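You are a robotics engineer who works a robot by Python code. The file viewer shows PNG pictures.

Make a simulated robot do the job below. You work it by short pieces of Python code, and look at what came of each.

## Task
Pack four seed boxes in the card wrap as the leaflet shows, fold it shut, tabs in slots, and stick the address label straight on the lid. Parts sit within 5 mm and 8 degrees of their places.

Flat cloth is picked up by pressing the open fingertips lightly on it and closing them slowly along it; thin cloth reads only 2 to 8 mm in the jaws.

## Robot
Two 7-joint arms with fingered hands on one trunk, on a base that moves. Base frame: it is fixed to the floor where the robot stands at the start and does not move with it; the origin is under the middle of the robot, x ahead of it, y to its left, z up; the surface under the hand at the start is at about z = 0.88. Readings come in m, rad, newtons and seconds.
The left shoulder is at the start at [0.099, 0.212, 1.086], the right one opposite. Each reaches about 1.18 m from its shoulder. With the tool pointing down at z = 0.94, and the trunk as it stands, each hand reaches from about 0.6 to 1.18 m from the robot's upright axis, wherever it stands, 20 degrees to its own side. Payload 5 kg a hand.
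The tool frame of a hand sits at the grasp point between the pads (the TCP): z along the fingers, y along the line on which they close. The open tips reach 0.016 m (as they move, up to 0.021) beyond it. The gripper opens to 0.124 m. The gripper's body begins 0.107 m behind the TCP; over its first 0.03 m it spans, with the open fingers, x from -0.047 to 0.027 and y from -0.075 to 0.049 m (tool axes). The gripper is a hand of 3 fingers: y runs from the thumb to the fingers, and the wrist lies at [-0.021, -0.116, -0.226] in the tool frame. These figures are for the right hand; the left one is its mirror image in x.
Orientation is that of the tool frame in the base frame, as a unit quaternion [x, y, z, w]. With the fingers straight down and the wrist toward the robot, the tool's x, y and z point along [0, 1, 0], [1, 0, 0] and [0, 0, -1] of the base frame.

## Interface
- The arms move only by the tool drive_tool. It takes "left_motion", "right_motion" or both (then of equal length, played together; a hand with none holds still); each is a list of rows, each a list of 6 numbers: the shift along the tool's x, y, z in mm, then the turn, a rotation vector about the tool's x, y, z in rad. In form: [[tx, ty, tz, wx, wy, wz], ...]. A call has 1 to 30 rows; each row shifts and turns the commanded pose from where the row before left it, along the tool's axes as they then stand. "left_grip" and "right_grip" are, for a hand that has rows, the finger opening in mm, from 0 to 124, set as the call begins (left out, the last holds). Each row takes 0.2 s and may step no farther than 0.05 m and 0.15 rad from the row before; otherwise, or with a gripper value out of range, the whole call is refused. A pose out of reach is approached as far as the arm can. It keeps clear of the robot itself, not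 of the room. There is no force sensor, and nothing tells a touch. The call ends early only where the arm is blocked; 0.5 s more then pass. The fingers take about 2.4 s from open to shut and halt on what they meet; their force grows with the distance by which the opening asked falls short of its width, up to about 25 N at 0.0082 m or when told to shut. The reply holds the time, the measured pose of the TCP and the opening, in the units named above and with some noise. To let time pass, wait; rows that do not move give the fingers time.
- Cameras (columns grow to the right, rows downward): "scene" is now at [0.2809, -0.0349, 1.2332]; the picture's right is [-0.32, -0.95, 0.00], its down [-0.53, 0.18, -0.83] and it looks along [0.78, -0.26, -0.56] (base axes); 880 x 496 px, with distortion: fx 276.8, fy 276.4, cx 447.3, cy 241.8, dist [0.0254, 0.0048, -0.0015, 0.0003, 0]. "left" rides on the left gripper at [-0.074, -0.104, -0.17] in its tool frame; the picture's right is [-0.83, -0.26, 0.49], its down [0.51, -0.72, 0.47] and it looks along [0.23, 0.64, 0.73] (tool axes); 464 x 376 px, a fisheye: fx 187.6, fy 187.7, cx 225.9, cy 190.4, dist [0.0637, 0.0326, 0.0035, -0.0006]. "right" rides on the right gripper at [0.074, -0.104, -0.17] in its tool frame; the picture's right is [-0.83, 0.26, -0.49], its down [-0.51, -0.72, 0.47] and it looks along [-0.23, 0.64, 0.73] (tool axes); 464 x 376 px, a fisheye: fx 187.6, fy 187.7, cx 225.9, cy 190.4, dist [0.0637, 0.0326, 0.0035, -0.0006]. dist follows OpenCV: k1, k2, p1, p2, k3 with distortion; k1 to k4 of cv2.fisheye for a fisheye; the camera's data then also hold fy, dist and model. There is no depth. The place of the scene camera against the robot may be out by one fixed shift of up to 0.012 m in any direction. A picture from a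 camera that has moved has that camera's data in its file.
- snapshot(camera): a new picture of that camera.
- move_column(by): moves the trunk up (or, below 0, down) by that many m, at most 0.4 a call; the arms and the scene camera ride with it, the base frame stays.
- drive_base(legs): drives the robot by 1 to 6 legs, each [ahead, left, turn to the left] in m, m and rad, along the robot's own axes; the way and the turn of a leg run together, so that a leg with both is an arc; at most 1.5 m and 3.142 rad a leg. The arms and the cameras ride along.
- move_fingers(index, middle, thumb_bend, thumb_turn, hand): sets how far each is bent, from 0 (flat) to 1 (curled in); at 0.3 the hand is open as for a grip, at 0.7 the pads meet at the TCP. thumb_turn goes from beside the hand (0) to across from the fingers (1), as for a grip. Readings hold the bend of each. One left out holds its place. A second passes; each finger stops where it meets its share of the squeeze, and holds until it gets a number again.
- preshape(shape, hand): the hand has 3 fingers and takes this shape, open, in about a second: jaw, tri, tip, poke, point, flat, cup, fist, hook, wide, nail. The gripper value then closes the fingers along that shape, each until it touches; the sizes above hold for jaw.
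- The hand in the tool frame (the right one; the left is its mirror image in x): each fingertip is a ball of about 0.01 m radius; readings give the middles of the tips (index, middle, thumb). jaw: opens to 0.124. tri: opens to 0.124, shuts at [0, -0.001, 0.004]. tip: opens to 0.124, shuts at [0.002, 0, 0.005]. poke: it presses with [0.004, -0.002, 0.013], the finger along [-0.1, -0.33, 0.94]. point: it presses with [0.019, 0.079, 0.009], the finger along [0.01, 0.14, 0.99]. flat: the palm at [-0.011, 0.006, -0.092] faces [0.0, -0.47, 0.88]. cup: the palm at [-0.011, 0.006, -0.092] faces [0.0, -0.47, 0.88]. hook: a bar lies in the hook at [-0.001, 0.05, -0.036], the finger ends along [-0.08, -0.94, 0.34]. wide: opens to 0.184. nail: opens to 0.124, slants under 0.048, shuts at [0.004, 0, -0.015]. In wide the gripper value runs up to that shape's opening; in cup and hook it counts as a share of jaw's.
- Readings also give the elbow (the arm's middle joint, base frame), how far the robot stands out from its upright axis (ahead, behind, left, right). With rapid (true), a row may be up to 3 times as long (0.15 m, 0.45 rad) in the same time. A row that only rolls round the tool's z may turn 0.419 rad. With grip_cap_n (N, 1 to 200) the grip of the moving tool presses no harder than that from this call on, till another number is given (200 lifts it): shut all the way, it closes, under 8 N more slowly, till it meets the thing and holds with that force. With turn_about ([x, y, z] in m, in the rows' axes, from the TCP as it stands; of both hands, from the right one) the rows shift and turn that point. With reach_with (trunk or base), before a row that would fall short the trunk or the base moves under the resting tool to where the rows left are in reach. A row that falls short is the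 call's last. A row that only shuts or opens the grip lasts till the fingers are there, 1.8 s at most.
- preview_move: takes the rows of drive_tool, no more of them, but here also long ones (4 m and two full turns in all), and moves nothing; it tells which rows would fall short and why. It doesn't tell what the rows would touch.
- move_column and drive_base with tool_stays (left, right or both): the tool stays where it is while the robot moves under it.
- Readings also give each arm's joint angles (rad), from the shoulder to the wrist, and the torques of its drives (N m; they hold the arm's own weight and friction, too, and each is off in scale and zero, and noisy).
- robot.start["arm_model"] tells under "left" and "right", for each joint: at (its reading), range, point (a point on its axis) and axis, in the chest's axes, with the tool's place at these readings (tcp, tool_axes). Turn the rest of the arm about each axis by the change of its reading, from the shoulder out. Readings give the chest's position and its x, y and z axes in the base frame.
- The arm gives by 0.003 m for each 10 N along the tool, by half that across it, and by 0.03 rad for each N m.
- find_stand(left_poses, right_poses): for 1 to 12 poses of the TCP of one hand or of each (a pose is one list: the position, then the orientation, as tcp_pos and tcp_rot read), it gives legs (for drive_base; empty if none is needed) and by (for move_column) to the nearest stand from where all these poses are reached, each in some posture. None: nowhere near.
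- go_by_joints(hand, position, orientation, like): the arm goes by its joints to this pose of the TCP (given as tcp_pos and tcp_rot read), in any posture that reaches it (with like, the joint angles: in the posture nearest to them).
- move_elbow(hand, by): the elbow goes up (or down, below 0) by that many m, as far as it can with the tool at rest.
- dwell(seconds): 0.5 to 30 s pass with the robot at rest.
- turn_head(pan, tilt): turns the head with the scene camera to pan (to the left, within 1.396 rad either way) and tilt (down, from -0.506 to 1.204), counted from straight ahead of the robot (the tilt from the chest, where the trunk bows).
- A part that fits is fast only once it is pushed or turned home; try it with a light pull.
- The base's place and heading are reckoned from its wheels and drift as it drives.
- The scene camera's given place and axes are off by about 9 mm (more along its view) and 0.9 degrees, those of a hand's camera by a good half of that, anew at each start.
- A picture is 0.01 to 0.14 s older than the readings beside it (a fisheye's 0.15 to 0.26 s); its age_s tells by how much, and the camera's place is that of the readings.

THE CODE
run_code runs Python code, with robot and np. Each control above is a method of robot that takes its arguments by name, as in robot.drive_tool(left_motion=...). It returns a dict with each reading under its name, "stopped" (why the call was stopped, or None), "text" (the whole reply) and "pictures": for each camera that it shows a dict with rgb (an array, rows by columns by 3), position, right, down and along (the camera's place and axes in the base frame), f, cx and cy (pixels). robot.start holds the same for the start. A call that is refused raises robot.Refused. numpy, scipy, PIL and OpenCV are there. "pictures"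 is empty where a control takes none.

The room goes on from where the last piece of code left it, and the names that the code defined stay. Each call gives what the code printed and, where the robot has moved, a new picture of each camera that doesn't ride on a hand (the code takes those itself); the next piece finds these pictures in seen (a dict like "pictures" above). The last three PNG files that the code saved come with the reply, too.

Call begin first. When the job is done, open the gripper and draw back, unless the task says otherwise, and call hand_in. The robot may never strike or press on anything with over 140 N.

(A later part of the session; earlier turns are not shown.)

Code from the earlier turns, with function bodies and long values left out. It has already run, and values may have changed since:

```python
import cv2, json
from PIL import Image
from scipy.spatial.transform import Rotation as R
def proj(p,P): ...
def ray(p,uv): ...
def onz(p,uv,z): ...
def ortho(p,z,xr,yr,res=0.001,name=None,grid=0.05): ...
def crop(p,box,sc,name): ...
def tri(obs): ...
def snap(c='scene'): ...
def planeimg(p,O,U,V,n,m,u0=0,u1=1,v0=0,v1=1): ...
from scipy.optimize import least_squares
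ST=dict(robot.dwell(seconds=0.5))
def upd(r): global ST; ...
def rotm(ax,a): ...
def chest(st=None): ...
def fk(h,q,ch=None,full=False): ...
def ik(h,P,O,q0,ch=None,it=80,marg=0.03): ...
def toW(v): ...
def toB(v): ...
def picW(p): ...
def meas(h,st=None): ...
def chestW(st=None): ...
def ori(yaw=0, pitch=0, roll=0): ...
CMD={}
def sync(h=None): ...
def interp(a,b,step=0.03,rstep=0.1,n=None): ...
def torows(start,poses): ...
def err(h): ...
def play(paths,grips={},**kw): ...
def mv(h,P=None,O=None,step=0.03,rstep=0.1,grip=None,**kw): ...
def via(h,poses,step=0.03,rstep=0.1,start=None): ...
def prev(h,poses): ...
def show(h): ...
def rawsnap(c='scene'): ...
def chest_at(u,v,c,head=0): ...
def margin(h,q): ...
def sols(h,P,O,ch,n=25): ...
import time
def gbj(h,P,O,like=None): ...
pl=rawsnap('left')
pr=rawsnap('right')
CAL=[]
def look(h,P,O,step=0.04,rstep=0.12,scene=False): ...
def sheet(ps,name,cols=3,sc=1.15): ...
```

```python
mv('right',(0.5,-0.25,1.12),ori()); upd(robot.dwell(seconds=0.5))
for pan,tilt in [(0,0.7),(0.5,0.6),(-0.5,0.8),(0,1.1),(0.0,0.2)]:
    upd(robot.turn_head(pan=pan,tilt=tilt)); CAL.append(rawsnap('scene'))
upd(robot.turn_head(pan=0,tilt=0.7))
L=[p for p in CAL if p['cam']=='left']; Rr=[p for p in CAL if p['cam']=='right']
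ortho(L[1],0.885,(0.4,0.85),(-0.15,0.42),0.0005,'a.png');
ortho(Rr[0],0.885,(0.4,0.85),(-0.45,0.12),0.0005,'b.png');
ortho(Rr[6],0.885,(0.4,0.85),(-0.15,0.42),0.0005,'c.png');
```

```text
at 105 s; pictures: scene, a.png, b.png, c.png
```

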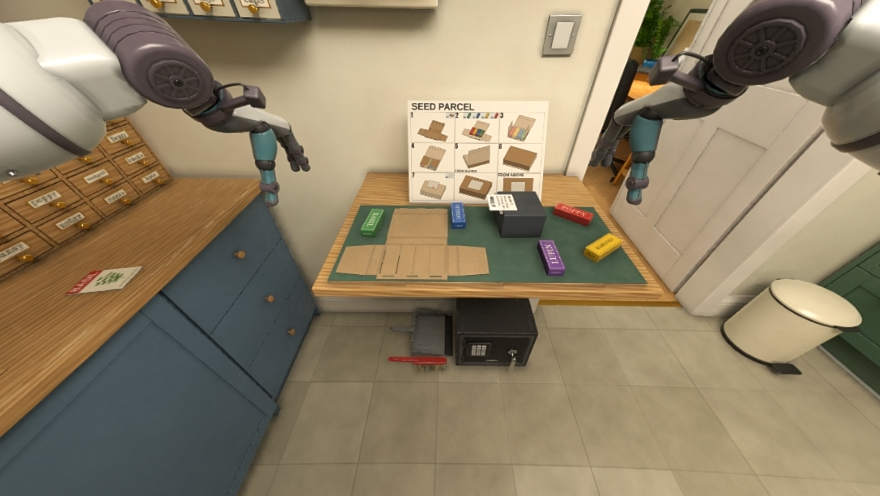

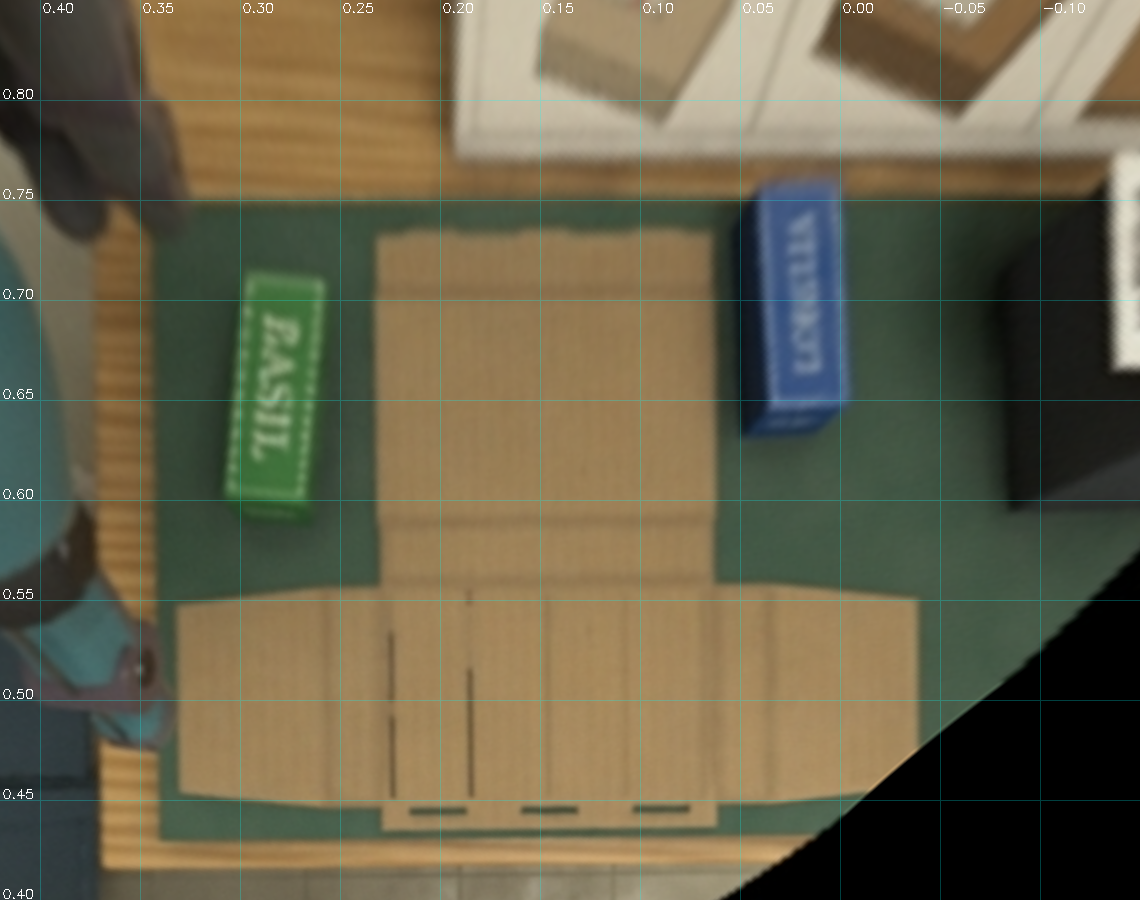

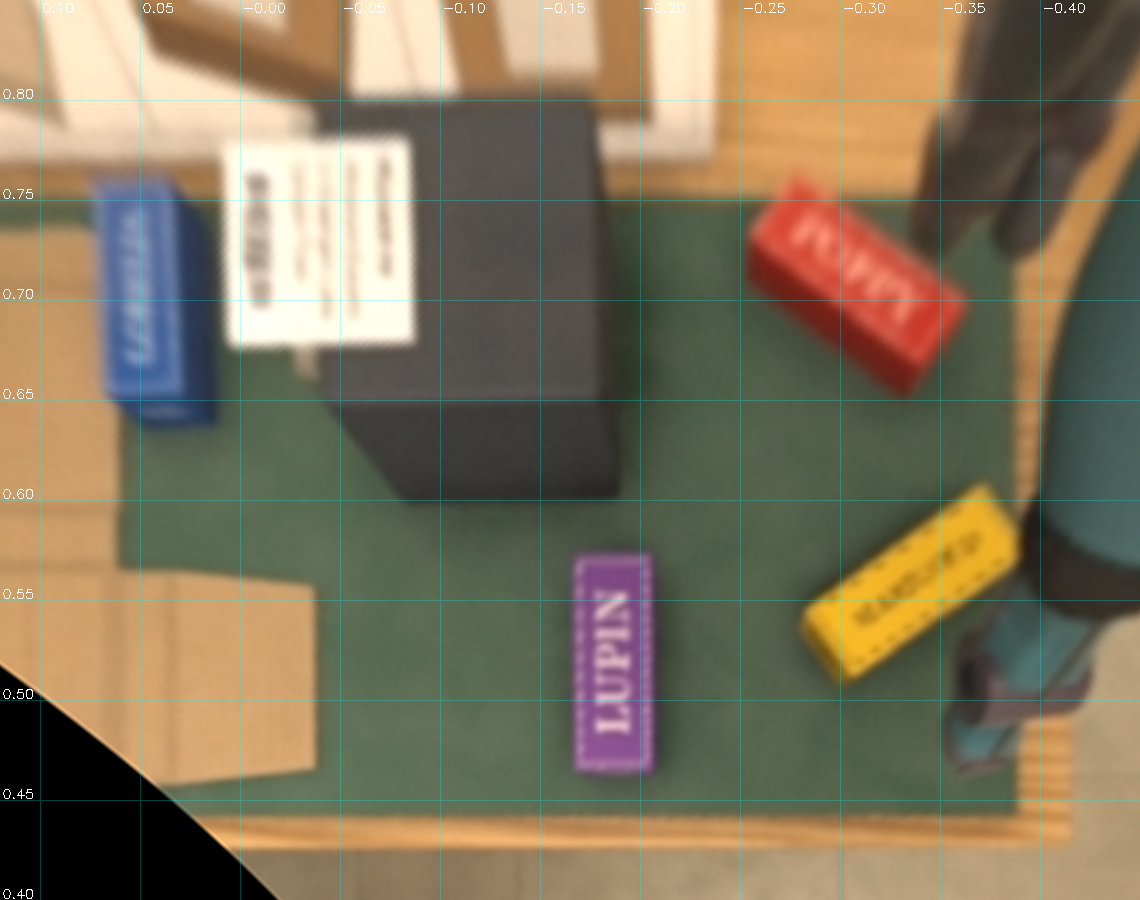

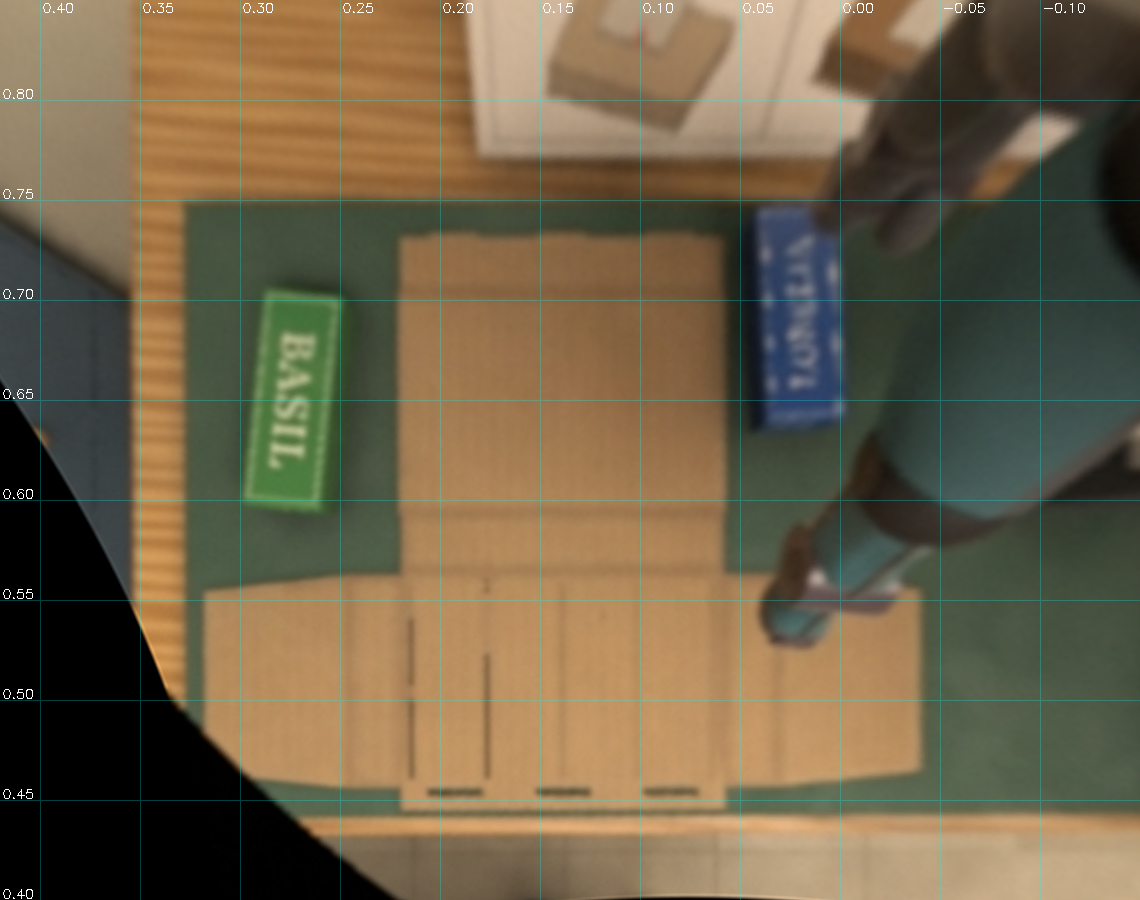

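```python
CORR={c:np.zeros(6) for c in ('left','right','scene')}
def cor(p,x=None):
    x=CORR[p['cam']] if x is None else x
    b=p.get('raw',p)
    M=np.array([b['right'],b['down'],b['along']]).T
    U,_,Vt=np.linalg.svd(M); M=U@Vt
    M2=M@R.from_rotvec(x[3:6]).as_matrix()
    q=dict(p); q['raw']={k:b[k] for k in ('position','right','down','along')}
    q['position']=b['position']+M@x[:3]; q['right'],q['down'],q['along']=M2.T
    if len(x)>6:
        cR=chestW(p['st'])[1]; q['position']=q['position']+cR@x[6:9]
    return q
def patch(p,C,A,B,half,res):
    n=int(round(half/res)); g=np.arange(-n,n+1)*res
    a,b=np.meshgrid(g,g,indexing='ij')
    P=C+a.ravel()[:,None]*A+b.ravel()[:,None]*B
    uv=proj(p,P).reshape(2*n+1,2*n+1,2).astype(np.float32)
    H,Wd=p['rgb'].shape[:2]
    ok=(uv[...,0]>2)&(uv[...,0]<Wd-3)&(uv[...,1]>2)&(uv[...,1]<H-3)
    if p['model']=='fisheye': ok&=np.hypot(uv[...,0]-232,uv[...,1]-188)<222
    return cv2.remap(p['rgb'].astype(np.float32),uv[...,0],uv[...,1],cv2.INTER_CUBIC),ok
def feat(im):
    g=np.log(np.clip(im,1,255)+15); g=np.dstack([g[...,0],g[...,1]*0.6]).astype(np.float32)
    return cv2.GaussianBlur(g,(0,0),1.5)
def match(T,p,C,A,B,half,srch,res):
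    I,ok=patch(p,C,A,B,half+srch,res)
    n=int(round(srch/res))
    if not ok[n//2:-n//2,n//2:-n//2].all(): return None
    m=cv2.matchTemplate(feat(I),T,cv2.TM_CCOEFF_NORMED)
    i,j=np.unravel_index(np.argmax(m),m.shape)
    if i in(0,m.shape[0]-1) or j in (0,m.shape[1]-1): return None
    di=0.5*(m[i-1,j]-m[i+1,j])/(m[i-1,j]-2*m[i,j]+m[i+1,j]); dj=0.5*(m[i,j-1]-m[i,j+1])/(m[i,j-1]-2*m[i,j]+m[i,j+1])
    c=(m.shape[0]-1)/2
    X=C+(i+di-c)*res*A+(j+dj-c)*res*B
    return proj(p,X)[0],float(m[i,j])
ex,ey,ez=np.eye(3)
F=[]  # name, C, A,B, half, ref view
def addf(nm,uvW,ref,z=0.885,half=0.012):
    pix=proj(ref,[uvW[0],uvW[1],0.885])[0]
    F.append(dict(n=nm,C=onz(ref,pix,z)[0],A=ex,B=ey,half=half,ref=ref,pix=pix))
a=L[1]; b=Rr[0]; c=Rr[6]
for nm,uv in dict(matNL=(0.43,0.34),lidL=(0.731,0.232),lidR=(0.733,0.064),lfF=(0.547,0.331),lfN=(0.454,0.33),rfF=(0.55,-0.039),inL=(0.557,0.23),inR=(0.559,0.063),bL=(0.44,0.229),bR=(0.442,0.062),s1=(0.4445,0.201),s2=(0.445,0.145),s3=(0.4455,0.09)).items(): addf(nm,uv,a,half=0.018 if nm[0]=='s' else 0.011)
addf('matFL',(0.748,0.327),c); addf('rfN',(0.465,-0.04),c); addf('matFR',(0.75,-0.387),b)
addf('matNR',(0.442,-0.388),b)
addf('basil',(0.655,0.281),a,0.91,0.02); addf('lupin',(0.519,-0.187),b,0.91,0.018); addf('mari',(0.558,-0.336),b,0.91,0.02); addf('poppy',(0.715,-0.31),b,0.91,0.02); addf('label',(0.728,-0.039),b,0.955,0.03)
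# leaflet plane
ob=[(L[0],(150,80)),(Rr[0],(77,75))]
LB=np.array([0.772,0.188,0.887]); LU=np.array([0,-1.,0]); 
tl,_=tri([(L[0],(255/1.7,134/1.7)),(Rr[4],((783-534)/1.15,(440-432)/1.15)),(L[4],((712-534)/1.15,(545-432)/1.15))]); print(tl,_)
LV=tl-LB; LV[1]=0; LH=np.linalg.norm(LV); LV/=LH; print(LV,LH)
for i,uu in enumerate((0.075,0.205,0.335)):
    for j,vv in enumerate((0.055,0.145,0.235)):
        C=LB+LU*uu+LV*vv; ref=Rr[3] if i>0 else L[1]
        F.append(dict(n='lf%d%d'%(i,j),C=C,A=LV,B=LU,half=0.035,ref=ref,pix=proj(ref,C)[0]))
def collect(views,srch,thr=0.85):
    obs=[]
    for k,f in enumerate(F):
        ref=cor(f['ref']); nrm=np.cross(f['A'],f['B']); v=ray(ref,f['pix'])[0]
        C0=ref['position']+v*((f['C']-ref['position'])@nrm)/(v@nrm)
        res=0.0005 if f['half']<0.025 else 0.001
        T=feat(patch(ref,C0,f['A'],f['B'],f['half'],res)[0])
        for i,p in enumerate(views):
            m=match(T,cor(p),f['C'],f['A'],f['B'],f['half'],srch,res)
            if m and m[1]>thr: obs.append((k,i,m[0],m[1]))
    return obs
def solve(views,obs,ns=6):
    cams=['left','right','scene']
    K=np.array([o[0] for o in obs]); I=np.array([o[1] for o in obs]); UV=np.array([o[2] for o in obs])
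    X0=np.array([f['C'] for f in F])
    sc=np.r_[CORR['scene'],np.zeros(3)][:ns]
    x0=np.r_[CORR['left'],CORR['right'],sc,X0.ravel()]; nc=12+ns
    def fun(x):
        X=x[nc:].reshape(-1,3); r=np.zeros((len(obs),2)); cx={'left':x[:6],'right':x[6:12],'scene':x[12:nc]}
        for i in np.unique(I):
            m=I==i; r[m]=proj(cor(views[i],cx[views[i]['cam']]),X[K[m]])-UV[m]
        pri=np.r_[x[:nc]/np.r_[np.tile([.006]*3+[.012]*3,2),([.01]*3+[.02]*3+[.008]*3)[:ns]]*0.3,(X-X0).ravel()/0.05*0.3]
        return np.r_[r.ravel(),pri]
    o=least_squares(fun,x0,loss='soft_l1',f_scale=0.5,x_scale=0.01)
    x=o.x; CORR['left']=x[:6];CORR['right']=x[6:12];CORR['scene']=x[12:nc]
    for f,X in zip(F,x[nc:].reshape(-1,3)): f['C']=X
    r=np.linalg.norm(fun(x)[:2*len(obs)].reshape(-1,2),axis=1)
    for c in cams:
        m=np.array([views[i]['cam']==c for i in I]); print(c,m.sum(),'med',np.median(r[m]).round(2),'p90',np.percentile(r[m],90).round(2),np.round(CORR[c]*1000,1))
    return r,K,I
t=time.time()
obs=collect(CAL,0.025); r,K,I=solve(CAL,obs)
obs=collect(CAL,0.008); r,K,I=solve(CAL,obs)
obs=collect(CAL,0.005,0.88); r,K,I=solve(CAL,obs)
for k,f in enumerate(F): print(f['n'],np.round(f['C'],4),(K==k).sum(),np.median(r[K==k]).round(2))
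print([ (CAL[i]['cam'][0],np.median(r[I==i]).round(2)) for i in np.unique(I)],time.time()-t)
```

```text
[0.93982126 0.19069042 1.142835  ] [0.0082, 0.0096, 0.0021]
[0.54849546 0.         0.83615353] 0.3059665342518261
left 168 med 0.44 p90 0.8 [-0.  -5.1  7.7  2.1 12.6 10.3]
right 146 med 0.56 p90 1.07 [ -3.4  -1.6 -10.9  -5.3   4.2   3.8]
scene 100 med 0.32 p90 0.75 [ 4.1  3.2  9.1 -7.6  7.3 -1.8]
left 165 med 0.44 p90 0.85 [ 0.2 -5.   8.2  1.8 13.3 10.4]
right 151 med 0.52 p90 1.04 [ -3.6  -1.4 -10.3  -5.5   4.3   3.8]
scene 147 med 0.33 p90 0.7 [ 4.2  3.   9.7 -8.6  7.1 -2.2]
left 165 med 0.44 p90 0.81 [ 0.3 -5.1  8.2  1.6 13.1 10.4]
right 148 med 0.5 p90 0.98 [ -3.3  -1.3 -10.1  -5.4   3.4   3.9]
scene 141 med 0.33 p90 0.75 [ 4.2  2.8  9.7 -8.8  7.1 -2.1]
matNL [0.4384 0.3348 0.8889] 12 0.45
lidL [0.7257 0.2253 0.8928] 18 0.41
lidR [0.7245 0.0649 0.8933] 18 0.41
lfF [0.5508 0.3227 0.892 ] 16 0.53
lfN [0.4614 0.3229 0.8927] 15 0.5
rfF [ 0.549  -0.0335  0.8932] 20 0.56
inL [0.5589 0.2258 0.8927] 18 0.46
inR [0.5589 0.0646 0.8924] 21 0.5
bL [0.4459 0.2268 0.8922] 14 0.35
bR [0.4455 0.0647 0.892 ] 17 0.5
s1 [0.45   0.1995 0.8924] 10 0.5
s2 [0.4494 0.1454 0.8918] 9 0.37
s3 [0.4494 0.092  0.8924] 12 0.6
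matFL [0.7444 0.3323 0.8903] 14 0.41
rfN [ 0.4593 -0.0324  0.8932] 17 0.52
matFR [ 0.7489 -0.3875  0.8841] 1 0.0
matNR [ 0.4348 -0.3839  0.8877] 12 0.47
basil [0.6392 0.2693 0.9146] 14 0.34
lupin [ 0.5045 -0.1843  0.9138] 10 0.64
mari [ 0.5399 -0.324   0.913 ] 10 0.72
poppy [ 0.6856 -0.3001  0.9137] 14 0.58
label [ 0.6491 -0.0789  0.9663] 13 0.48
lf00 [0.8014 0.1075 0.932 ] 18 0.34
lf01 [0.8458 0.1083 1.0078] 19 0.36
lf02 [0.888  0.1095 1.0823] 17 0.26
lf10 [ 0.8018 -0.0104  0.9349] 20 0.33
lf11 [ 0.8485 -0.0112  1.0131] 18 0.36
lf12 [ 0.8919 -0.0128  1.0905] 18 0.31
lf20 [ 0.8015 -0.1422  0.9344] 8 0.36
lf21 [ 0.8474 -0.1417  1.0133] 16 0.39
lf22 [ 0.8919 -0.141   1.0902] 15 0.34
[('l', np.float64(0.39)), ('s', np.float64(0.14)), ('l', np.float64(0.56)), ('l', np.float64(0.6)), ('l', np.float64(0.34)), ('l', np.float64(0.21)), ('l', np.float64(0.41)), ('l', np.float64(0.38)), ('l', np.float64(0.44)), ('l', np.float64(0.66)), ('r', np.float64(0.49)), ('r', np.float64(0.61)), ('r', np.float64(0.38)), ('r', np.float64(0.41)), ('r', np.float64(0.67)), ('r', np.float64(0.82)), ('r', np.float64(0.3)), ('r', np.float64(0.33)), ('r', np.float64(0.59)), ('s', np.float64(0.15)), ('s', np.float64(0.33)), ('s', np.float64(0.32)), ('s', np.float64(0.54)), ('s', np.float64(0.52))] 26.95220184326172
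at 105 s; pictures: none, as the robot has not moved
```

```python
def solve2(views,obs,intr=True,perview=False):
    K=np.array([o[0] for o in obs]); I=np.array([o[1] for o in obs]); UV=np.array([o[2] for o in obs])
    X0=np.array([f['C'] for f in F]); cams=['left','right','scene']; nv=len(views)
    x0=np.r_[CORR['left'],CORR['right'],CORR['scene'][:6],np.zeros(12),X0.ravel(),np.zeros(6*nv if perview else 0)]
    nX=30+X0.size
    def fun(x):
        X=x[30:nX].reshape(-1,3); r=np.zeros((len(obs),2))
        for i in np.unique(I):
            m=I==i; ci=cams.index(views[i]['cam']); cx=x[6*ci:6*ci+6].copy()
            if perview: cx=cx+x[nX+6*i:nX+6*i+6]
            q=cor(views[i],cx)
            if intr:
                d=x[18+4*ci:22+4*ci]; q['f']*=1+d[0]; q['fy']*=1+d[0]; q['cx']+=d[1]*200; q['cy']+=d[2]*200; q['dist']=q['dist'].copy(); q['dist'][0]+=d[3]
            r[m]=proj(q,X[K[m]])-UV[m]
        return np.r_[r.ravel(),x[:18]/np.tile([.007]*3+[.014]*3,3)*0.3,x[18:30]/0.01*0.3,(X-X0).ravel()/0.05*0.3,x[nX:]/np.tile([.001]*3+[.003]*3,nv if perview else 0)*0.3]
    o=least_squares(fun,x0,loss='soft_l1',f_scale=0.5,x_scale=0.01,max_nfev=15); x=o.x
    r=np.linalg.norm(fun(x)[:2*len(obs)].reshape(-1,2),axis=1)
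    for ci,c in enumerate(cams):
        m=np.array([views[i]['cam']==c for i in I]); print(c,'med',np.median(r[m]).round(2),np.round(x[6*ci:6*ci+6]*1000,1),np.round(x[18+4*ci:22+4*ci]*[100,200,200,1],3))
    X=x[30:nX].reshape(-1,3)
    print({F[k]['n']:np.round(X[k],4).tolist() for k in (0,1,3,5,8,11,13,16,17,18)})
    if perview: print(np.round(x[nX:].reshape(-1,6)*1000,1))
    return x
x1=solve2(CAL,obs,True,False)
x2=solve2(CAL,obs,True,True)
```

```text
left med 0.43 [-0.  -6.   7.7  7.5 10.4  9.7] [ 0.186 -0.61  -1.567 -0.002]
right med 0.52 [-4.  -1.7 -8.8 -6.  -0.2  3.5] [-0.33  -0.983 -0.05   0.   ]
scene med 0.32 [ 4.5  3.2  9.2 -8.5  7.1 -2.1] [ 0.158  0.108  0.046 -0.001]
{'matNL': [0.4384, 0.3348, 0.8889], 'lidL': [0.7256, 0.2253, 0.8929], 'lfF': [0.5508, 0.3226, 0.892], 'rfF': [0.549, -0.0335, 0.8931], 'bL': [0.446, 0.2268, 0.8922], 's2': [0.4495, 0.1453, 0.892], 'matFL': [0.7441, 0.3322, 0.8906], 'matNR': [0.4348, -0.3839, 0.888], 'basil': [0.6392, 0.2693, 0.9148], 'lupin': [0.5045, -0.1844, 0.9138]}
left med 0.12 [ 0.3 -5.4  9.3  6.4 11.8 10.7] [-0.269 -0.142 -0.68  -0.   ]
right med 0.13 [-3.9 -1.9 -8.5 -3.6  0.4  4.4] [-0.471 -1.145 -0.587  0.   ]
scene med 0.1 [ 3.7  1.2  9.  -9.5  6.8 -2.3] [-0.181 -0.295 -0.271 -0.001]
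{'matNL': [0.4391, 0.3357, 0.8883], 'lidL': [0.7255, 0.2249, 0.8938], 'lfF': [0.5516, 0.3226, 0.8924], 'rfF': [0.5493, -0.0337, 0.8931], 'bL': [0.447, 0.2272, 0.8917], 's2': [0.4506, 0.1454, 0.892], 'matFL': [0.7452, 0.3324, 0.8907], 'matNR': [0.4342, -0.3845, 0.8882], 'basil': [0.6397, 0.269, 0.9152], 'lupin': [0.5045, -0.1848, 0.9147]}
[[ 0.3  0.3  0.8 -0.3  0.8  0.2]
 [ 0.1  0.1 -0.1 -0.2  0.3 -0. ]
 [-0.1  0.3 -1.2  0.5  1.  -0.8]
 [-0.8 -0.2  0.6  0.1 -1.2 -0. ]
 [ 0.3  0.1 -0.3 -1.4 -0.4  0.4]
 [ 0.3 -0.2  0.5 -0.7 -1.3  1.2]
 [ 0.  -0.4  0.3  0.8 -0.   0.2]
 [ 0.  -0.4 -0.6  0.5  0.4  1. ]
 [-0.5  1.   0.4 -0.2  1.1 -0. ]
 [ 0.5 -0.6 -0.5  0.8  0.2 -1.8]
 [-0.5 -0.1 -0.1 -1.2 -1.4 -0.7]
 [-0.2  0.9 -0.3 -1.  -0.6 -1. ]
 [ 0.3 -0.8  0.3 -0.2  0.7 -1.4]
 [ 0.1  0.3 -0.5 -1.2 -0.1  0.7]
 [ 0.7 -0.1  0.2 -0.3  1.3  2.1]
 [ 0.7 -0.2  0.2  3.8  0.8 -2.2]
 [-0.9  0.  -0.   0.5  1.4  0.2]
 [ 0.3  0.   1.4 -0.  -0.7  1.8]
 [-0.6 -0.  -1.1  0.3 -1.5  0.9]
 [ 0.1 -0.2 -0.1 -0.4  0.2 -0.1]
 [-0.7  0.2 -1.  -0.3 -0.5 -0.6]
 [ 0.1 -0.6  0.6 -0.2  0.9  0.7]
 [ 0.3  1.1 -0.  -1.2 -0.8  0.6]
 [ 0.2 -0.5  0.8  2.   0.2 -0.7]]
at 105 s; pictures: none, as the robot has not moved
```

```python
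nX=30+3*len(F)
def pv(i):
    cams=['left','right','scene']; ci=cams.index(CAL[i]['cam']); x=x2
    q=cor(CAL[i],x[6*ci:6*ci+6]+x[nX+6*i:nX+6*i+6]); d=x[18+4*ci:22+4*ci]
    q['f']*=1+d[0]; q['fy']*=1+d[0]; q['cx']+=d[1]*200; q['cy']+=d[2]*200; return q
CV=[pv(i) for i in range(len(CAL))]
def gridify(o,xr,yr,res,grid,al=0.25):
    o=np.ascontiguousarray(o.clip(0,255).astype(np.uint8)); o2=o.copy()
    xs=np.arange(np.ceil(xr[0]/grid)*grid,xr[1],grid); ys=np.arange(np.ceil(yr[0]/grid)*grid,yr[1],grid)
    for x in xs: r=int(round((xr[1]-x)/res)); cv2.line(o2,(0,r),(o.shape[1],r),(0,255,255),1)
    for y in ys: c=int(round((yr[1]-y)/res)); cv2.line(o2,(c,0),(c,o.shape[0]),(0,255,255),1)
    o=cv2.addWeighted(o,1-al,o2,al,0)
    for x in xs: r=int(round((xr[1]-x)/res)); cv2.putText(o,'%.2f'%x,(2,r-2),0,0.42,(255,255,255),1)
    for y in ys: c=int(round((yr[1]-y)/res)); cv2.putText(o,'%.2f'%y,(c+2,12),0,0.42,(255,255,255),1)
    return o
def mosaic(ps,z,xr,yr,res,name,grid=0.02):
    st=[]
    for p in ps:
        o=ortho(p,z,xr,yr,res,None,None).astype(np.float32); o[o.sum(2)<15]=np.nan; st.append(o)
    o=np.nan_to_num(np.nanmedian(np.array(st),axis=0))
    g=gridify(o,xr,yr,res,grid)
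    if name: Image.fromarray(g).save(name)
    return o
import warnings; warnings.filterwarnings('ignore')
Lc=[p for p in CV if p['cam']=='left']; Rc=[p for p in CV if p['cam']=='right']; Sc=[p for p in CV if p['cam']=='scene']
cardimg=mosaic([Lc[1],Lc[3],Lc[4],Lc[2],Rc[6],Rc[5],Rc[7]],0.8922,(0.42,0.76),(-0.05,0.35),0.0003,'a.png')
mosaic([Rc[0],Rc[1],Rc[2],Rc[3],Sc[0]],0.9145,(0.44,0.76),(-0.40,-0.14),0.0003,'b.png');
mosaic([Lc[1],Lc[3],Lc[5],Lc[8],Lc[6],Rc[6],Rc[3]],0.9150,(0.57,0.76),(-0.01,0.32),0.0003,'c.png');
```

```text
at 105 s; pictures: a.png, b.png, c.png
```

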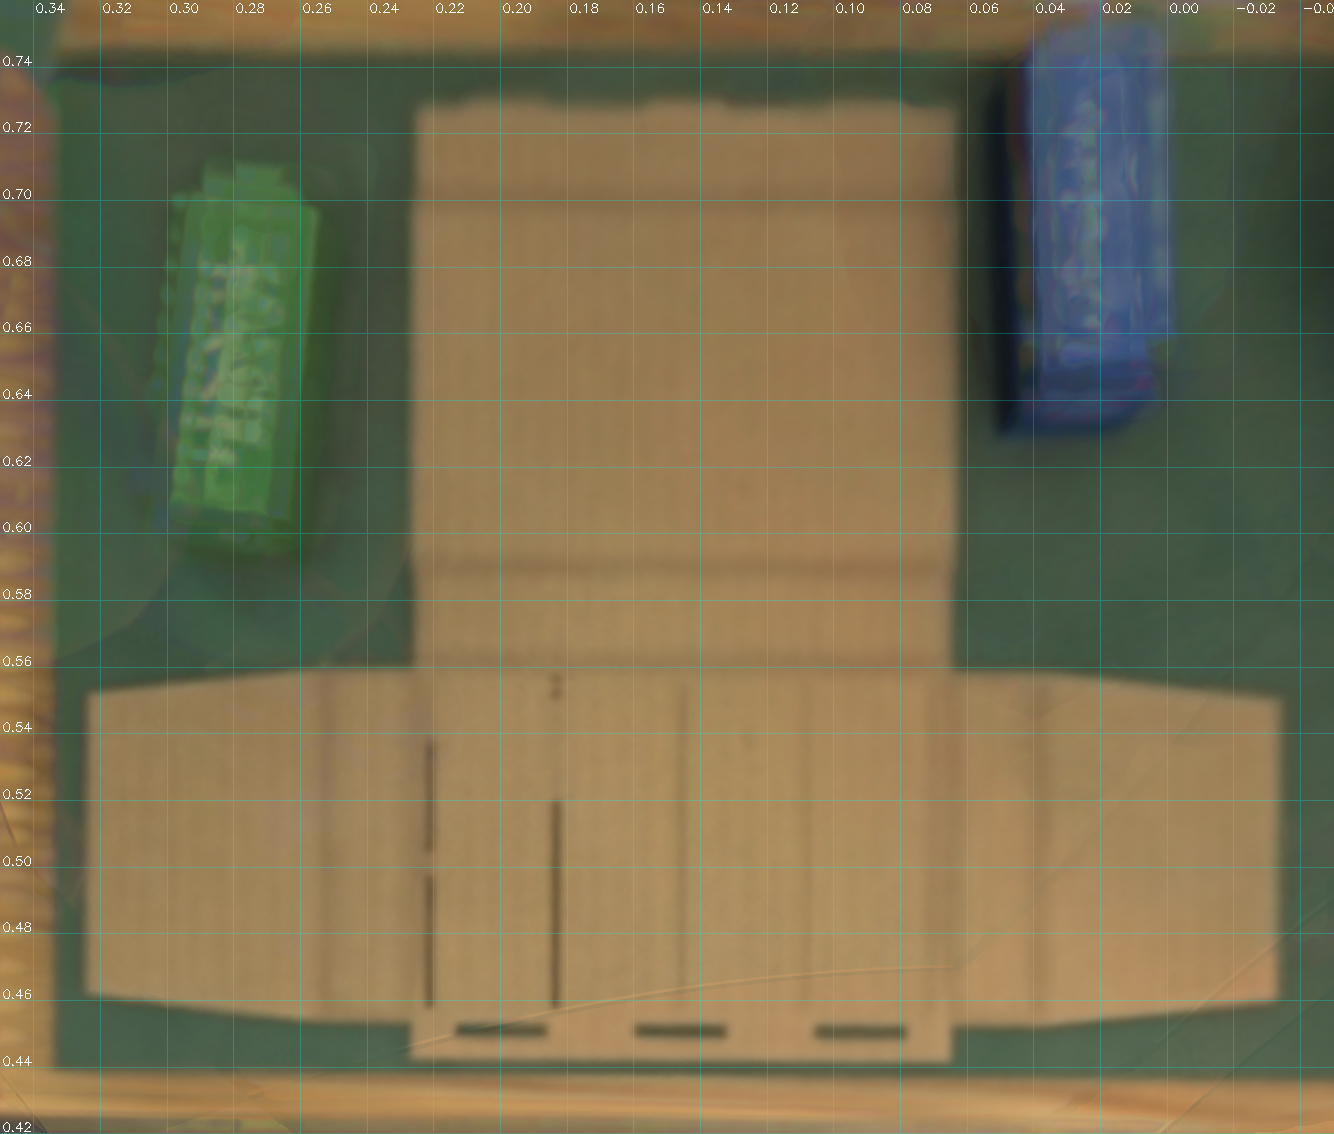

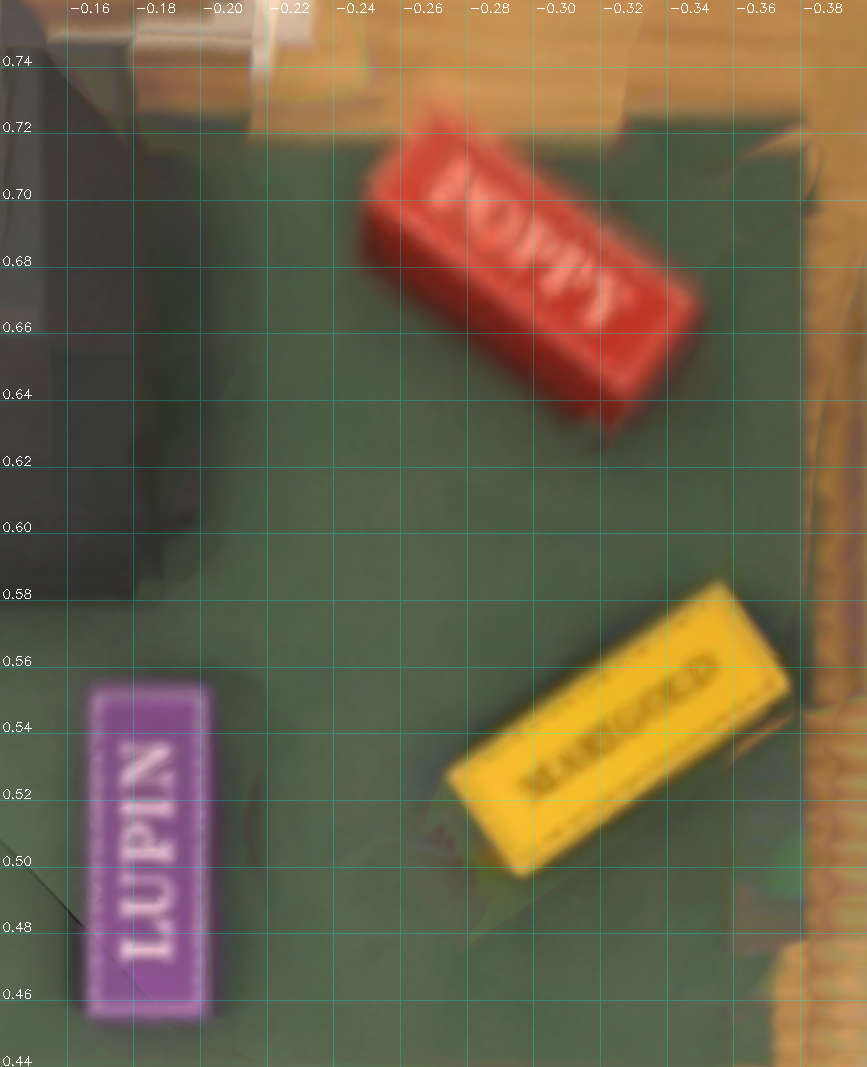

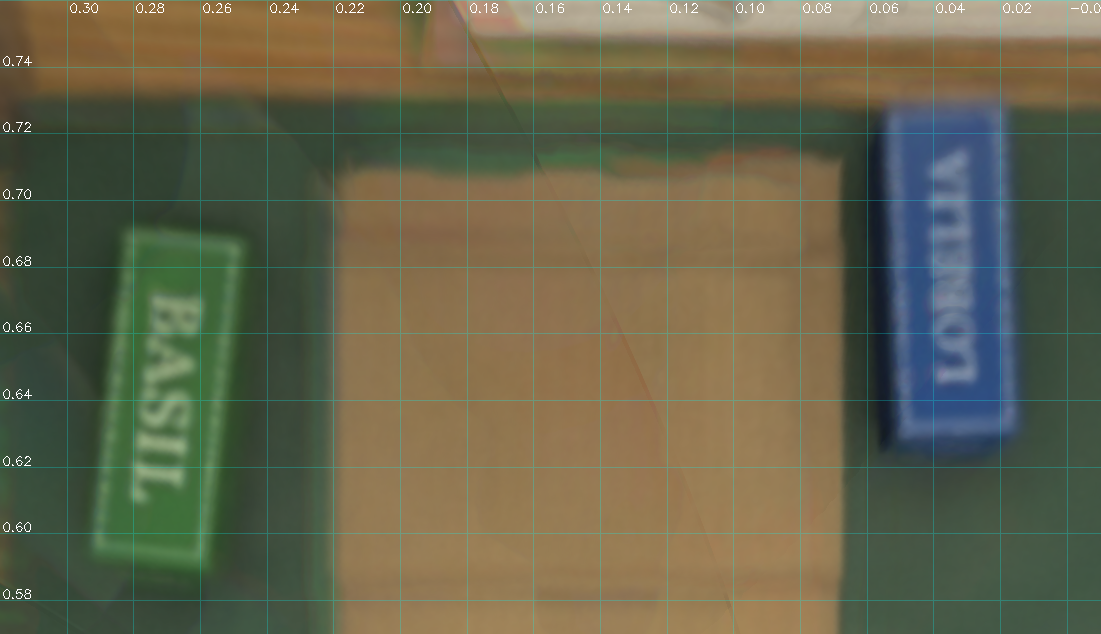

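```python
def grip(h,w,n=1,**kw):
    return play({h:[CMD[h]]*n},{h:w},**kw)
JAW={};NAIL={}
for w in (116,108,100,90,70,50,30,10,0):
    grip('right',w); JAW[w]=np.array(ST['right_fingertips']); print('jaw',w,ST['right_gripper_width'],ST['right_fingertips'],ST['right_bend'])
upd(robot.preshape(shape='nail',hand='right')); print(ST['right_gripper_width'],ST['right_fingertips'])
for w in (110,100,80,60,48,40,30,20,10,0):
    grip('right',w); NAIL[w]=np.array(ST['right_fingertips']); print('nail',w,ST['right_gripper_width'],ST['right_fingertips'],ST['right_bend'])
```

```text
jaw 116 0.1162 [[0.0083, 0.0681, 0.005], [-0.0169, 0.0687, 0.0042], [0.0003, -0.0687, 0.0031]] [0.32, 0.32, 0.33, 0.97]
jaw 108 0.1089 [[0.0087, 0.0643, 0.0049], [-0.0154, 0.0638, 0.0056], [0.0001, -0.0643, 0.0038]] [0.35, 0.35, 0.35, 0.98]
jaw 100 0.0997 [[0.0079, 0.0601, 0.0052], [-0.0149, 0.0593, 0.0045], [-0.0006, -0.0578, 0.0033]] [0.37, 0.38, 0.38, 0.98]
jaw 90 0.0896 [[0.0078, 0.0552, 0.0047], [-0.016, 0.0548, 0.0049], [-0.0004, -0.055, 0.0046]] [0.41, 0.41, 0.41, 0.99]
jaw 70 0.0705 [[0.0081, 0.0448, 0.0053], [-0.0149, 0.0452, 0.005], [0.0004, -0.0466, 0.0038]] [0.47, 0.47, 0.47, 1.0]
jaw 50 0.0499 [[0.0085, 0.0346, 0.0048], [-0.0157, 0.0337, 0.0041], [-0.0014, -0.0372, 0.0034]] [0.54, 0.54, 0.54, 1.0]
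jaw 30 0.0287 [[0.0091, 0.0221, 0.0042], [-0.0145, 0.0245, 0.0049], [0.0003, -0.0232, 0.0028]] [0.62, 0.61, 0.61, 1.0]
jaw 10 0.0086 [[0.009, 0.0136, 0.005], [-0.0149, 0.0141, 0.0044], [0.0, -0.0144, 0.0036]] [0.67, 0.67, 0.67, 1.0]
jaw 0 0.0002 [[0.0082, 0.0064, 0.0044], [-0.0148, 0.0037, 0.0038], [-0.0005, -0.0049, 0.0037]] [0.7, 0.71, 0.7, 1.0]
0.1118 [[0.0011, 0.0698, 0.0026], [-0.0135, -0.0063, -0.0545], [-0.0002, -0.0661, 0.004]]
nail 110 0.1075 [[0.001, 0.0647, 0.0046], [-0.0138, -0.0048, -0.0559], [-0.0002, -0.0661, 0.004]] [0.34, 0.93, 0.35, 0.98]
nail 100 0.0986 [[-0.0005, 0.0543, 0.0054], [-0.0121, -0.0044, -0.0578], [0.0002, -0.0557, 0.0032]] [0.4, 0.94, 0.38, 0.99]
nail 80 0.0813 [[-0.0003, 0.0487, 0.0049], [-0.0136, -0.0041, -0.0579], [0.0, -0.0512, 0.004]] [0.44, 0.93, 0.44, 0.99]
nail 60 0.0603 [[0.0013, 0.0399, -0.0056], [-0.0136, -0.0041, -0.0579], [-0.0005, -0.0393, -0.0057]] [0.55, 0.93, 0.45, 1.0]
nail 48 0.0478 [[0.0027, 0.0339, -0.0156], [-0.0136, -0.0041, -0.0579], [0.0031, -0.0346, -0.0169]] [0.64, 0.93, 0.44, 1.0]
nail 40 0.04 [[0.0038, 0.0297, -0.0139], [-0.0136, -0.0041, -0.0579], [0.0032, -0.0311, -0.0157]] [0.68, 0.93, 0.5, 1.0]
nail 30 0.031 [[0.004, 0.0248, -0.0151], [-0.0129, -0.0031, -0.0559], [0.0022, -0.0272, -0.016]] [0.71, 0.93, 0.5, 1.0]
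nail 20 0.0195 [[0.006, 0.0204, -0.0144], [-0.0129, -0.0036, -0.0573], [0.0029, -0.0198, -0.017]] [0.72, 0.93, 0.5, 1.0]
nail 10 0.0094 [[0.0048, 0.0151, -0.0137], [-0.0129, -0.0036, -0.0573], [0.0026, -0.0158, -0.0161]] [0.73, 0.93, 0.5, 1.0]
nail 0 0.0 [[0.0075, 0.0056, -0.0152], [-0.0127, -0.0049, -0.0602], [0.0027, -0.008, -0.0167]] [0.76, 0.95, 0.55, 1.0]
at 127 s; pictures: scene
```

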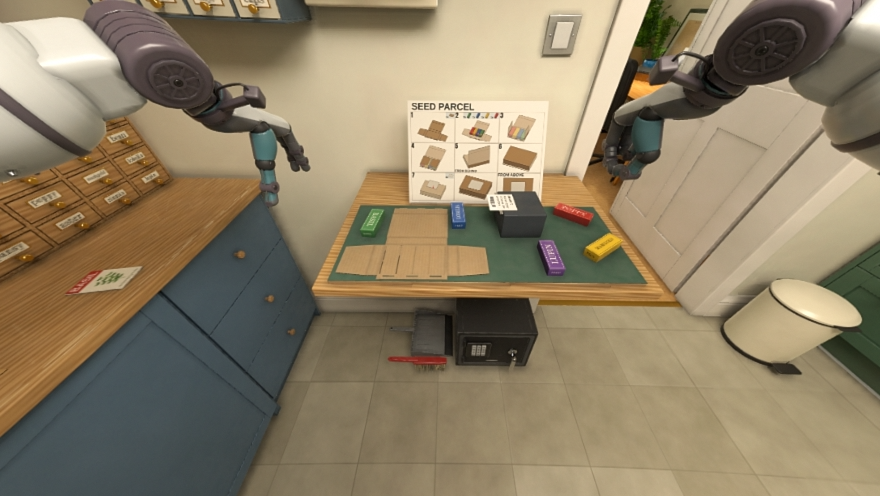

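```python
print(rawsnap('scene')['position'])
for P,O in [((0.33,0.05,1.2),ori(90,10,0)),((0.30,0.05,1.25),ori(90,30,0)),((0.30,0.05,1.2),ori(80,30,-20)),((0.28,0.08,1.25),ori(90,45,-20))]:
    print(P,prev('right',[((0.42,-0.1,1.2),ori(45)),(P,O)])[:250])
```

```text
[0.01482972 0.0712812  1.3733    ]
(0.33, 0.05, 1.2) every row is in reach
right fingertips at the last pose, as now bent (base frame): [[0.326, -0.029, 1.215], [0.341, -0.051, 1.258], [0.326, -0.044, 1.215]]
(0.3, 0.05, 1.25) every row is in reach
right fingertips at the last pose, as now bent (base frame): [[0.295, -0.027, 1.266], [0.307, -0.062, 1.3], [0.296, -0.041, 1.26]]
(0.3, 0.05, 1.2) every row is in reach
right fingertips at the last pose, as now bent (base frame): [[0.292, -0.022, 1.213], [0.281, -0.054, 1.25], [0.289, -0.036, 1.209]]
(0.28, 0.08, 1.25) every row is in reach
right fingertips at the last pose, as now bent (base frame): [[0.279, 0.006, 1.262], [0.271, -0.035, 1.29], [0.278, -0.006, 1.255]]
at 127 s; pictures: scene
```

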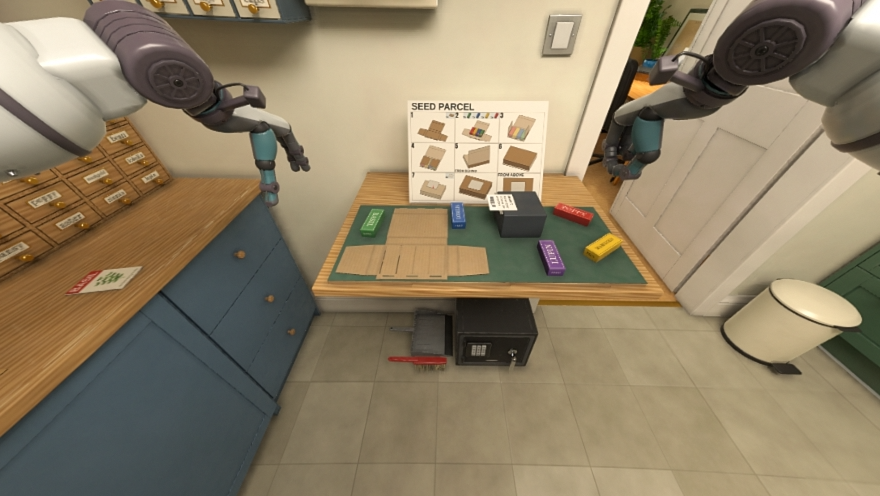

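```python
def snapc(c='scene'):
    return cor(rawsnap(c))
play({'right':via('right',[((0.42,-0.1,1.2),ori(45)),((0.29,0.07,1.27),ori(90,30,-10))],0.04,0.12)},{'right':44}); show('right')
upd(robot.turn_head(pan=0,tilt=0.3))
def sideview(p,h,name=None,yr=(-0.12,0.12),zr=(-0.16,0.04),res=0.0004,x=0.003):
    P,O=meas(h,p['st'])
    ys=np.arange(yr[1],yr[0],-res); zs=np.arange(zr[0],zr[1],res); Y,Z=np.meshgrid(ys,zs)
    pts=P+np.c_[np.full(Y.size,x),Y.ravel(),Z.ravel()]@O.T
    uv=proj(p,pts).reshape(Y.shape+(2,)).astype(np.float32)
    o=cv2.remap(p['rgb'],uv[...,0],uv[...,1],cv2.INTER_CUBIC); o2=o.copy()
    for y in np.arange(-0.1,0.101,0.02): c=int((yr[1]-y)/res); cv2.line(o2,(c,0),(c,o.shape[0]),(0,255,255),1)
    for z in np.arange(-0.14,0.041,0.02): r=int((z-zr[0])/res); cv2.line(o2,(0,r),(o.shape[1],r),(0,255,255) if abs(z)>1e-6 else (255,0,0),1)
    for t in p['st'][h+'_fingertips']: cv2.circle(o2,(int((yr[1]-t[1])/res),int((t[2]-zr[0])/res)),int(0.01/res),(255,255,0),1)
    return cv2.addWeighted(o,0.7,o2,0.3,0)
HV=[]
upd(robot.dwell(seconds=0.5)); HV.append(snapc())
grip('right',15); upd(robot.dwell(seconds=0.5)); HV.append(snapc())
grip('right',105); upd(robot.dwell(seconds=0.5)); HV.append(snapc())
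upd(robot.preshape(shape='jaw',hand='right')); grip('right',100); upd(robot.dwell(seconds=0.5)); HV.append(snapc())
grip('right',30); upd(robot.dwell(seconds=0.5)); HV.append(snapc())
grip('right',0); upd(robot.dwell(seconds=0.5)); HV.append(snapc())
sheet([sideview(p,'right') for p in HV],'a.png',3,0.9)
```

```text
right P [0.2915 0.07   1.27  ] err [ 1.5 -0.   0. ] [-0.12 -0.11 -0.06] w 0.0434 q [1.838, 0.92, -0.826, 2.25, 1.913, -0.916, -0.236] elb [ 0.155 -0.503  1.178]
at 144 s; pictures: scene, a.png
```

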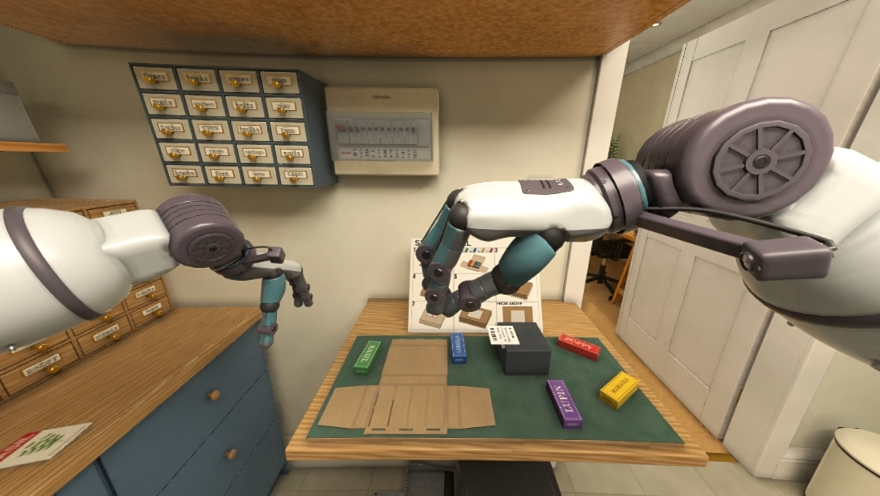

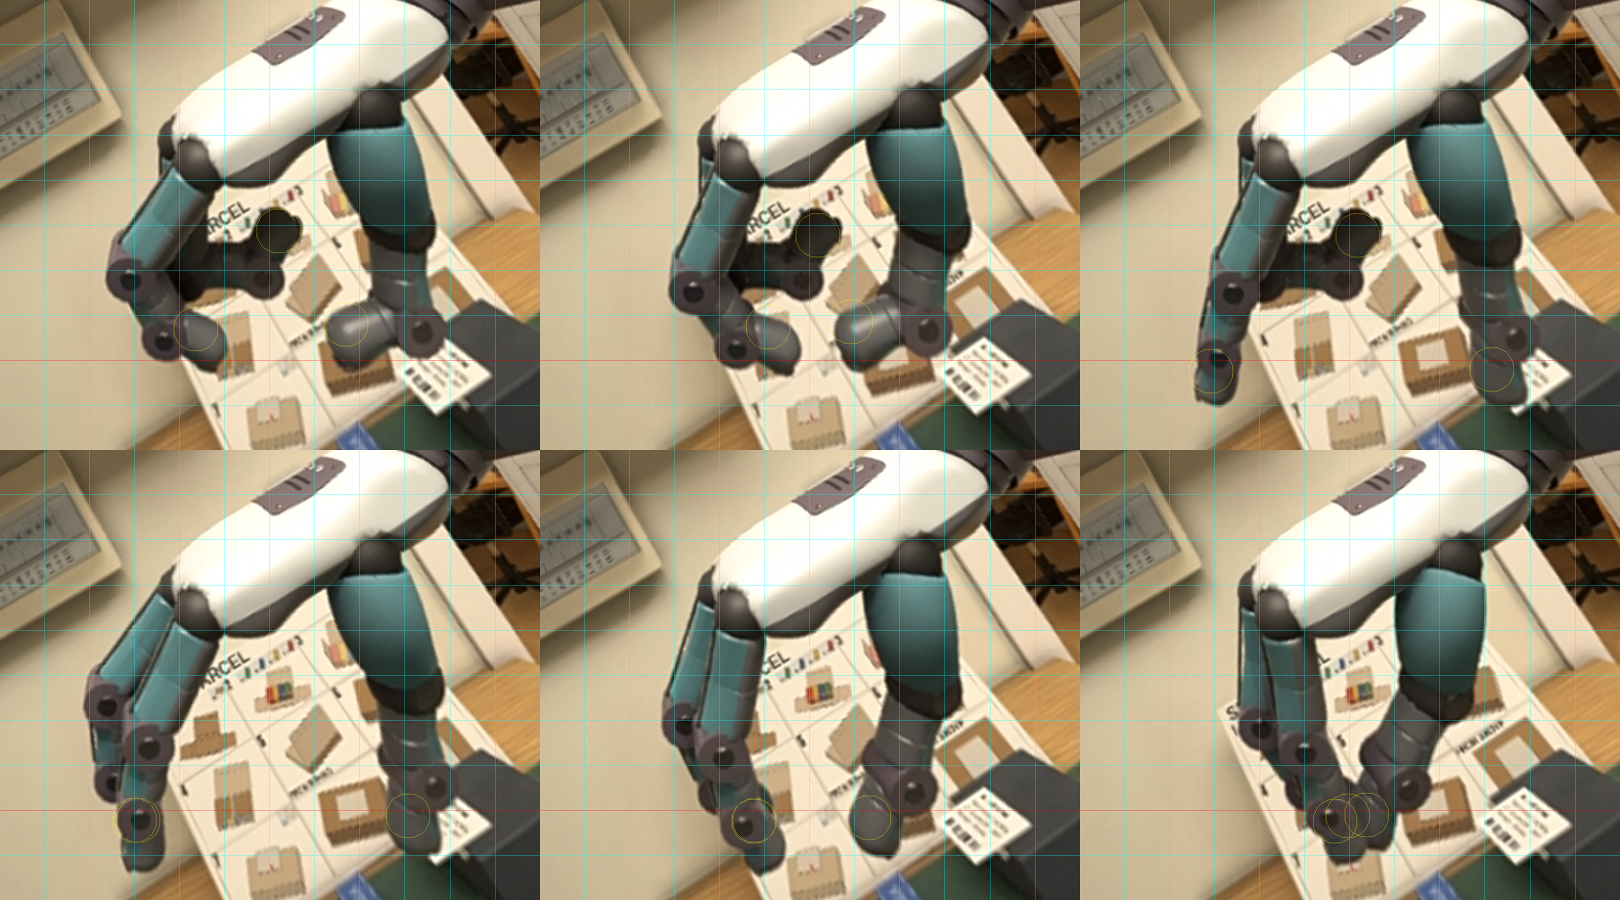

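```python
def tipsW(h,st=None):
    st=st or ST; P,O=meas(h,st); return P+np.array(st[h+'_fingertips'])@O.T
def drawtips(p,h,box=None,sc=4):
    im=cv2.resize(p['rgb'],None,fx=sc,fy=sc,interpolation=cv2.INTER_CUBIC)
    for T in tipsW(h,p['st']):
        v=T-p['position']; v/=np.linalg.norm(v); a=np.cross(v,ez); a/=np.linalg.norm(a); b=np.cross(v,a)
        th=np.linspace(0,2*np.pi,40); uv=(proj(p,T+0.01*(np.outer(np.cos(th),a)+np.outer(np.sin(th),b)))+0.5)*sc
        cv2.polylines(im,[uv.astype(np.int32)],True,(255,255,0),1)
    if box: im=im[box[1]*sc:box[3]*sc,box[0]*sc:box[2]*sc]
    return im
out=[]
for shp,w in (('jaw',100),('jaw',30),('nail',44)):
    if ST['right_shape']!=shp: upd(robot.preshape(shape=shp,hand='right'))
    grip('right',w); upd(robot.dwell(seconds=0.5)); q=snapc('right'); out.append(drawtips(q,'right',(180,130,340,330),3)); HV.append(snapc())
Image.fromarray(np.hstack(out)).save('a.png')
Image.fromarray(np.hstack([drawtips(q,'right',(390,220,530,340),4) for q in HV[-3:]])).save('b.png')
```

```text
at 152 s; pictures: scene, a.png, b.png
```

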